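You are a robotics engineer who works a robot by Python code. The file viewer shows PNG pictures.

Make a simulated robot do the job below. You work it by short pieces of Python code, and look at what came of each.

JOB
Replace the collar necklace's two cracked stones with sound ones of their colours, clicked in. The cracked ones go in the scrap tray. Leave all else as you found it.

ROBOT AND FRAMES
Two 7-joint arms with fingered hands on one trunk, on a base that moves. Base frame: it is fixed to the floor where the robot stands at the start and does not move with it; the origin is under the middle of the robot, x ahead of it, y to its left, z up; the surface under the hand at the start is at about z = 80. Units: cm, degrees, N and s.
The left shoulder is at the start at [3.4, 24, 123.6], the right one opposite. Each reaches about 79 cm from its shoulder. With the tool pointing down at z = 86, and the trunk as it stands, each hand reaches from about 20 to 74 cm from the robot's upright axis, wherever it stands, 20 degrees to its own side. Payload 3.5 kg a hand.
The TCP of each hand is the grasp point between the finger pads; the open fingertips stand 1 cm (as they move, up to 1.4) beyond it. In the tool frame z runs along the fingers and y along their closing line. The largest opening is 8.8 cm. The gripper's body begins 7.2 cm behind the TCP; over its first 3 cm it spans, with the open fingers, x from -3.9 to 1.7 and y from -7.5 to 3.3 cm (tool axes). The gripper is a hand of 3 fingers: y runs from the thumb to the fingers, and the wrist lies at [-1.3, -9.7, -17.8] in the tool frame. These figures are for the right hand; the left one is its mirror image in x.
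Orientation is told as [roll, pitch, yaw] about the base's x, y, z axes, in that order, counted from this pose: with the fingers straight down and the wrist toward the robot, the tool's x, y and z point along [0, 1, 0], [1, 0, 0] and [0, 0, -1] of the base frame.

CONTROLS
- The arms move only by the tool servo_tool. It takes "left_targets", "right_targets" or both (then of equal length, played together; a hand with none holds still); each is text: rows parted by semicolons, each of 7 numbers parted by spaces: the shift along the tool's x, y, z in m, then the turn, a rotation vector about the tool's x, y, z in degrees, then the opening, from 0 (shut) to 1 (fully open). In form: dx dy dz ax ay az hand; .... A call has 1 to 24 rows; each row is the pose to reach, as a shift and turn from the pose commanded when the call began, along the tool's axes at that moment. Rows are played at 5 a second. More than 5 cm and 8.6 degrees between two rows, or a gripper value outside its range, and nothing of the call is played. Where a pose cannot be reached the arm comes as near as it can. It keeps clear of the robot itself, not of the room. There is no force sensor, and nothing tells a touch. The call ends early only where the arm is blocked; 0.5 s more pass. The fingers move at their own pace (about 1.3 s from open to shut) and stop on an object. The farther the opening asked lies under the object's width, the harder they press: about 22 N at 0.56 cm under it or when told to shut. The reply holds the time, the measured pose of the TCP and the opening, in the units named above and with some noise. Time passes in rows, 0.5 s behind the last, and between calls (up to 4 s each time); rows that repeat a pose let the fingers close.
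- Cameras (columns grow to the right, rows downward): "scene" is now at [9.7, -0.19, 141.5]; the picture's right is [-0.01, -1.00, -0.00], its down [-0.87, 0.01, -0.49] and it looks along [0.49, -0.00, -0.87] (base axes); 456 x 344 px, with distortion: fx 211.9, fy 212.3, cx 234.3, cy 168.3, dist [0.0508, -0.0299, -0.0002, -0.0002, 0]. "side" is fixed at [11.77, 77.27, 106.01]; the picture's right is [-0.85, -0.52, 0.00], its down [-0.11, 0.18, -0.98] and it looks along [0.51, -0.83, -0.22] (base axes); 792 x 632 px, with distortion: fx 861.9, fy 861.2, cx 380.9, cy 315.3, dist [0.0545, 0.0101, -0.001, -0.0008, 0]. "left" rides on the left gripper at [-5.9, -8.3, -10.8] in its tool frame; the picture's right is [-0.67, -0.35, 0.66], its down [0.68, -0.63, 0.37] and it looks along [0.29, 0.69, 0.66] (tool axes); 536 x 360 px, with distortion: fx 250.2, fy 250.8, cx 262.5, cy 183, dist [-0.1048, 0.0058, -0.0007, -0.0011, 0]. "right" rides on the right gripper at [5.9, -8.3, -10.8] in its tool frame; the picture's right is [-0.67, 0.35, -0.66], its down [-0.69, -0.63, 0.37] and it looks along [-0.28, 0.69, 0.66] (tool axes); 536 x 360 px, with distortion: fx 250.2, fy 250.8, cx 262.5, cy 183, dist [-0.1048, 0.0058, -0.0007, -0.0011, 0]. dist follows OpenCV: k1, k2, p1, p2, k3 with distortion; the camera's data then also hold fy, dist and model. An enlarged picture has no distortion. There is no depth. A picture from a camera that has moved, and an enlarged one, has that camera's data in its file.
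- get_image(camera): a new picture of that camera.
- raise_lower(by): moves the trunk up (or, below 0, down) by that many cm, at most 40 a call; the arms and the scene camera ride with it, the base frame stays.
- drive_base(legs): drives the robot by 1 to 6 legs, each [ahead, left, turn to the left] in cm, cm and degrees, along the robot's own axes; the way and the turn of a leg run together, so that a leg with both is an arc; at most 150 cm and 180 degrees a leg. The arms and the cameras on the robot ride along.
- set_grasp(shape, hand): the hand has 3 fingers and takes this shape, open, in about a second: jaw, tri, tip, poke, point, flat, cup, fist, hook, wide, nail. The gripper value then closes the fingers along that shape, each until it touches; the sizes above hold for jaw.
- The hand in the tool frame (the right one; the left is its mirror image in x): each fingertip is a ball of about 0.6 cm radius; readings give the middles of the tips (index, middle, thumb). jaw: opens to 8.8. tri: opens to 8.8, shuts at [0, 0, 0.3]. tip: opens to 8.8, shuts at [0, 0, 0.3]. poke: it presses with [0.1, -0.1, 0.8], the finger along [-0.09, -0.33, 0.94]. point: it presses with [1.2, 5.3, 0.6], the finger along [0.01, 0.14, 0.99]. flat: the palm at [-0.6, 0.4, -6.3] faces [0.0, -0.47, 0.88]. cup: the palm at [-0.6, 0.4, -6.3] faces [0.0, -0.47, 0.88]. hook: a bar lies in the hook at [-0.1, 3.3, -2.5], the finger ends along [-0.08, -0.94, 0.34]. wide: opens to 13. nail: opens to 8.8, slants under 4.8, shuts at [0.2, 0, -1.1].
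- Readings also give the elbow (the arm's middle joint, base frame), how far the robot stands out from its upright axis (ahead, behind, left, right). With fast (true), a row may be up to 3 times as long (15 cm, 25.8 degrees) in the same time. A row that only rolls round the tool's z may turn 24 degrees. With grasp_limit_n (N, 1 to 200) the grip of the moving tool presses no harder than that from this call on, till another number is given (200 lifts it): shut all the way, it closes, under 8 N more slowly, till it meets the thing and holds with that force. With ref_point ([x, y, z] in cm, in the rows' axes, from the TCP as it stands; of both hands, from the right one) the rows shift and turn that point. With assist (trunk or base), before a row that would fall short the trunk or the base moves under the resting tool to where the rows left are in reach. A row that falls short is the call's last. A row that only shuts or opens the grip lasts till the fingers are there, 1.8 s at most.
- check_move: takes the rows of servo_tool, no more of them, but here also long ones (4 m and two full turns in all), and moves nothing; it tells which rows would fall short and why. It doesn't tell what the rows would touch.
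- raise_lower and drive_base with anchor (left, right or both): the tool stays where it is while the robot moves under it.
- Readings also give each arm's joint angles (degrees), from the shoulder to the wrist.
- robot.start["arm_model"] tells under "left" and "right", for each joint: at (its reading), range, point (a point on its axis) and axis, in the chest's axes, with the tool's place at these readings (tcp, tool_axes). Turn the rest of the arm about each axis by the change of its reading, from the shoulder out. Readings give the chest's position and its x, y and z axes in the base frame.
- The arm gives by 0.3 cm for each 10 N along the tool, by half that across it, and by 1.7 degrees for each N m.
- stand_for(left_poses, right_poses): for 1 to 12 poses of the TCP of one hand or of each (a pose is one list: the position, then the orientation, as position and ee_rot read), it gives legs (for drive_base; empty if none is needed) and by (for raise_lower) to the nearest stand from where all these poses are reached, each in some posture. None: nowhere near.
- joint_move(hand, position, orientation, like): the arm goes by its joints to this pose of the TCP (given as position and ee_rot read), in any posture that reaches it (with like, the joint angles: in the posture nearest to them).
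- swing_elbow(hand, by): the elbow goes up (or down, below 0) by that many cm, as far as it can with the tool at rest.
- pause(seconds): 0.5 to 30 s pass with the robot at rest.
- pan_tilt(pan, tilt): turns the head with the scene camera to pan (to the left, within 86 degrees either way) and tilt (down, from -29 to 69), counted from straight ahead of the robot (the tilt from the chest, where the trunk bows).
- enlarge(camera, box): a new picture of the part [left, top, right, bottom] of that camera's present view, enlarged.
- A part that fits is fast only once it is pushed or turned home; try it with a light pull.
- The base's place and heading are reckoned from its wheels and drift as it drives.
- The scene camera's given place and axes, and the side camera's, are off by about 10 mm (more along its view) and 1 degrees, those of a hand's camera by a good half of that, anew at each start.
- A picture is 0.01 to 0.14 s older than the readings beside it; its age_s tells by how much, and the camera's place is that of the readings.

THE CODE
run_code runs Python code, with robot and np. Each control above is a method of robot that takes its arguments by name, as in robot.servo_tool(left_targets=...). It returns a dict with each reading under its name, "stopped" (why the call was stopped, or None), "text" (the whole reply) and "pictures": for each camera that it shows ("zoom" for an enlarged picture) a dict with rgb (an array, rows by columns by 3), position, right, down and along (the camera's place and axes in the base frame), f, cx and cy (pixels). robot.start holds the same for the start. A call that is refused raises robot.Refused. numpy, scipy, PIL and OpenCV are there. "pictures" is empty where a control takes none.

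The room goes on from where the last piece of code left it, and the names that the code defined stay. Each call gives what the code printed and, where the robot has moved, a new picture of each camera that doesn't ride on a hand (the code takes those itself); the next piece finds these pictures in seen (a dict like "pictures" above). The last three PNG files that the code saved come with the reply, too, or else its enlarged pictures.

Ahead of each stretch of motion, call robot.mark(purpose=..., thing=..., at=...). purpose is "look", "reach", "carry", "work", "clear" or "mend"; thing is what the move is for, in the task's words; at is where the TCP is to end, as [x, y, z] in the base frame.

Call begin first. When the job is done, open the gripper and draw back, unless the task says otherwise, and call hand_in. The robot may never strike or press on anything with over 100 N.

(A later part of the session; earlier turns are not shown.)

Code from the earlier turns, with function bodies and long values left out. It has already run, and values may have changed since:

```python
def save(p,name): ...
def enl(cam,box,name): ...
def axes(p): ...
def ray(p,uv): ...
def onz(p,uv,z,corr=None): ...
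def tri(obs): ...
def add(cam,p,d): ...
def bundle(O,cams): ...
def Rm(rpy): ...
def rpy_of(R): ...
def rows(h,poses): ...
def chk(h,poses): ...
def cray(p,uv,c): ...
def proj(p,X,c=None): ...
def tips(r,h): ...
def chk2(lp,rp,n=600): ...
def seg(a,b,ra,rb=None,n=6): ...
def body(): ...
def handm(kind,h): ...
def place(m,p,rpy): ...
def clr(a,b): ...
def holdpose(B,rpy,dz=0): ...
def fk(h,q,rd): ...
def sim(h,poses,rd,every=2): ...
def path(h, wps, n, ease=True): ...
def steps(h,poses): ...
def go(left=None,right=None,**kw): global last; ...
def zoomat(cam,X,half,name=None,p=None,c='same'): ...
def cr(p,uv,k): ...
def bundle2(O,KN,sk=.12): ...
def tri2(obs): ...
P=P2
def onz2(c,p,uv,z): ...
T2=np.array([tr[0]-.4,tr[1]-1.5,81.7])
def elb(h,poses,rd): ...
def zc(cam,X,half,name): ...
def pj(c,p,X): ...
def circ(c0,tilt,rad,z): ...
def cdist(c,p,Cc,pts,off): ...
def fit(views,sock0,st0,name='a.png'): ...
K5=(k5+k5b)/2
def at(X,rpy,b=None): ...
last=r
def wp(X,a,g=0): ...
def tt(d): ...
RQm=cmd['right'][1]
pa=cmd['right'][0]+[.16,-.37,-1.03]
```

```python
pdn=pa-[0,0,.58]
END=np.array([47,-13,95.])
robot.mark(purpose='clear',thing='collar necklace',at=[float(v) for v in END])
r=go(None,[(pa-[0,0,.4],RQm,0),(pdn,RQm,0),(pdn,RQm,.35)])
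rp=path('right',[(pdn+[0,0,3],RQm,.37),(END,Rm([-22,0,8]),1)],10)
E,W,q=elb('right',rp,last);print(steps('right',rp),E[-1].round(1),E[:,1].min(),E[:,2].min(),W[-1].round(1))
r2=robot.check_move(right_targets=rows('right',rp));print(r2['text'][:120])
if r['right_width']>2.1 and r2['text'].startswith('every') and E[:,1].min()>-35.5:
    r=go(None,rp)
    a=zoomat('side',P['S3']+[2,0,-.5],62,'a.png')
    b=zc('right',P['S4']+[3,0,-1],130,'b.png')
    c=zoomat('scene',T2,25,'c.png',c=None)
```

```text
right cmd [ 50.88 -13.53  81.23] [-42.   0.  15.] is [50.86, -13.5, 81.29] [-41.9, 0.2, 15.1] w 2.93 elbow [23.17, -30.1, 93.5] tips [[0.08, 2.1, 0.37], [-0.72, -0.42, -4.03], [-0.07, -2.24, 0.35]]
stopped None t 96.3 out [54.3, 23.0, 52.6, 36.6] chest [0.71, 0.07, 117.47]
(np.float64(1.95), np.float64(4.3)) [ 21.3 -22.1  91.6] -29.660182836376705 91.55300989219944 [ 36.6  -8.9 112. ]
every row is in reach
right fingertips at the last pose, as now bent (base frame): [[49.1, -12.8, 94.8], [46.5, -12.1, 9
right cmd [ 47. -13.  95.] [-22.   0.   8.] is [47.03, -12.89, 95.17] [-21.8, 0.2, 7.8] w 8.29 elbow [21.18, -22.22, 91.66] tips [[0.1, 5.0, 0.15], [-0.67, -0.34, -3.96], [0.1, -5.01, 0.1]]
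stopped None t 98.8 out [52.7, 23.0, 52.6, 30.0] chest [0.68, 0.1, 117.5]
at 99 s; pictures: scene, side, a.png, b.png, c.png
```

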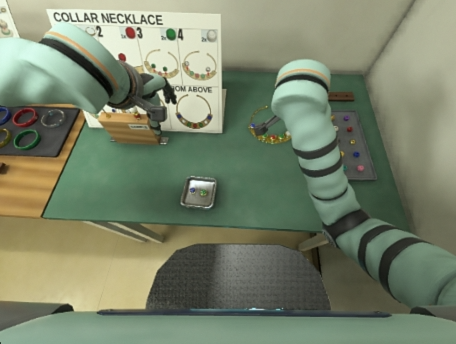

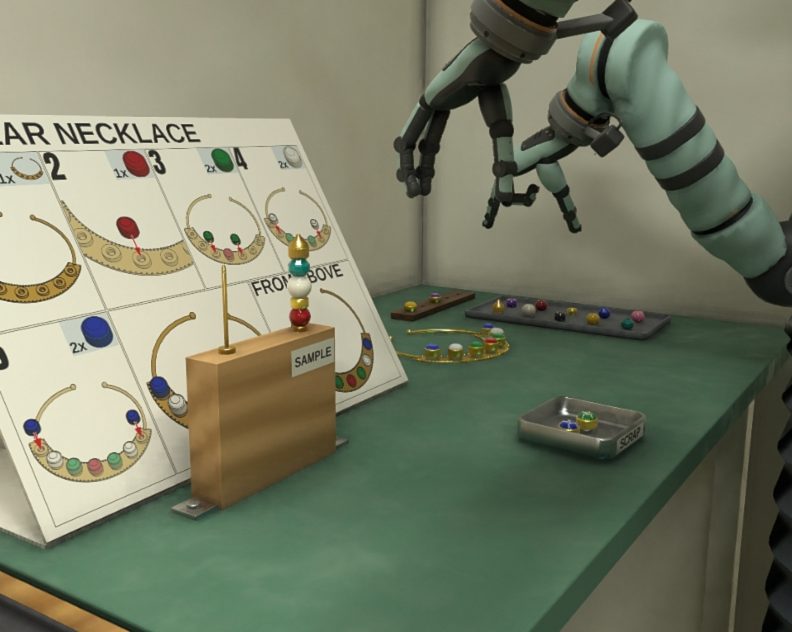

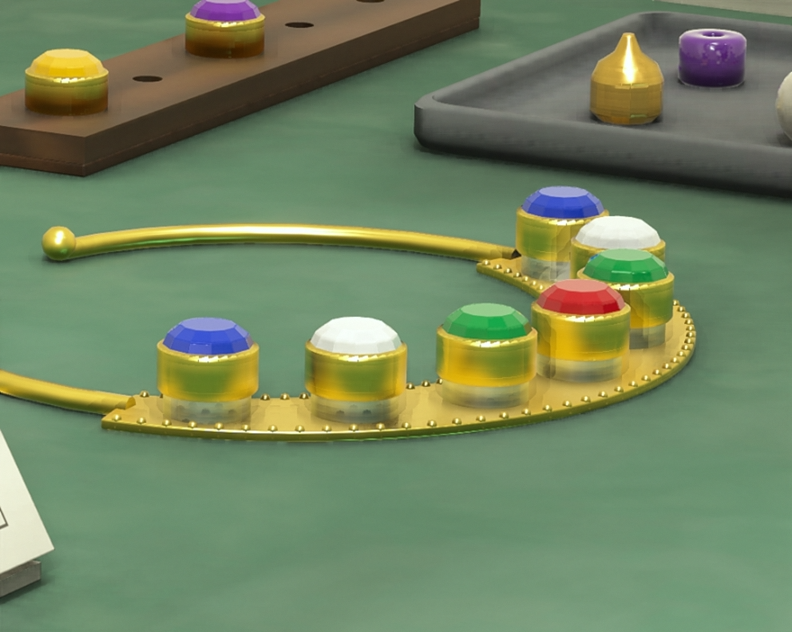

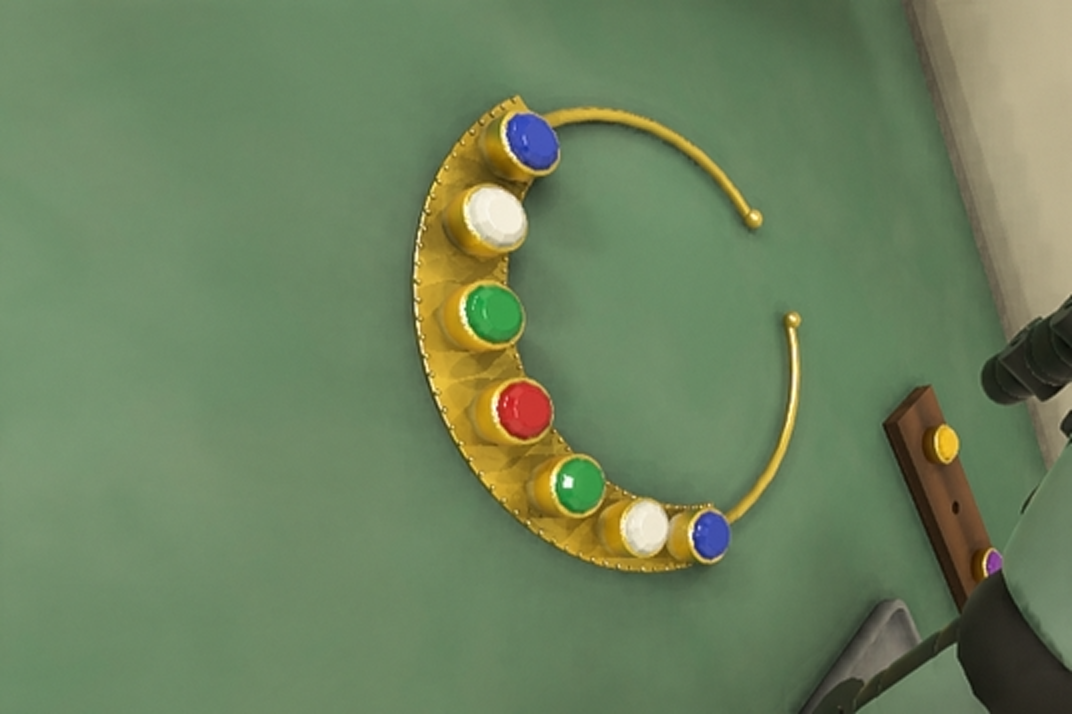

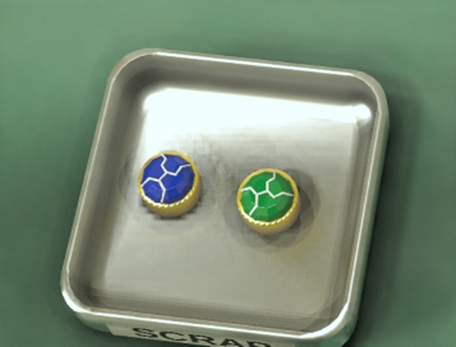

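Request:
hand_in()

```text
Handed in.
```

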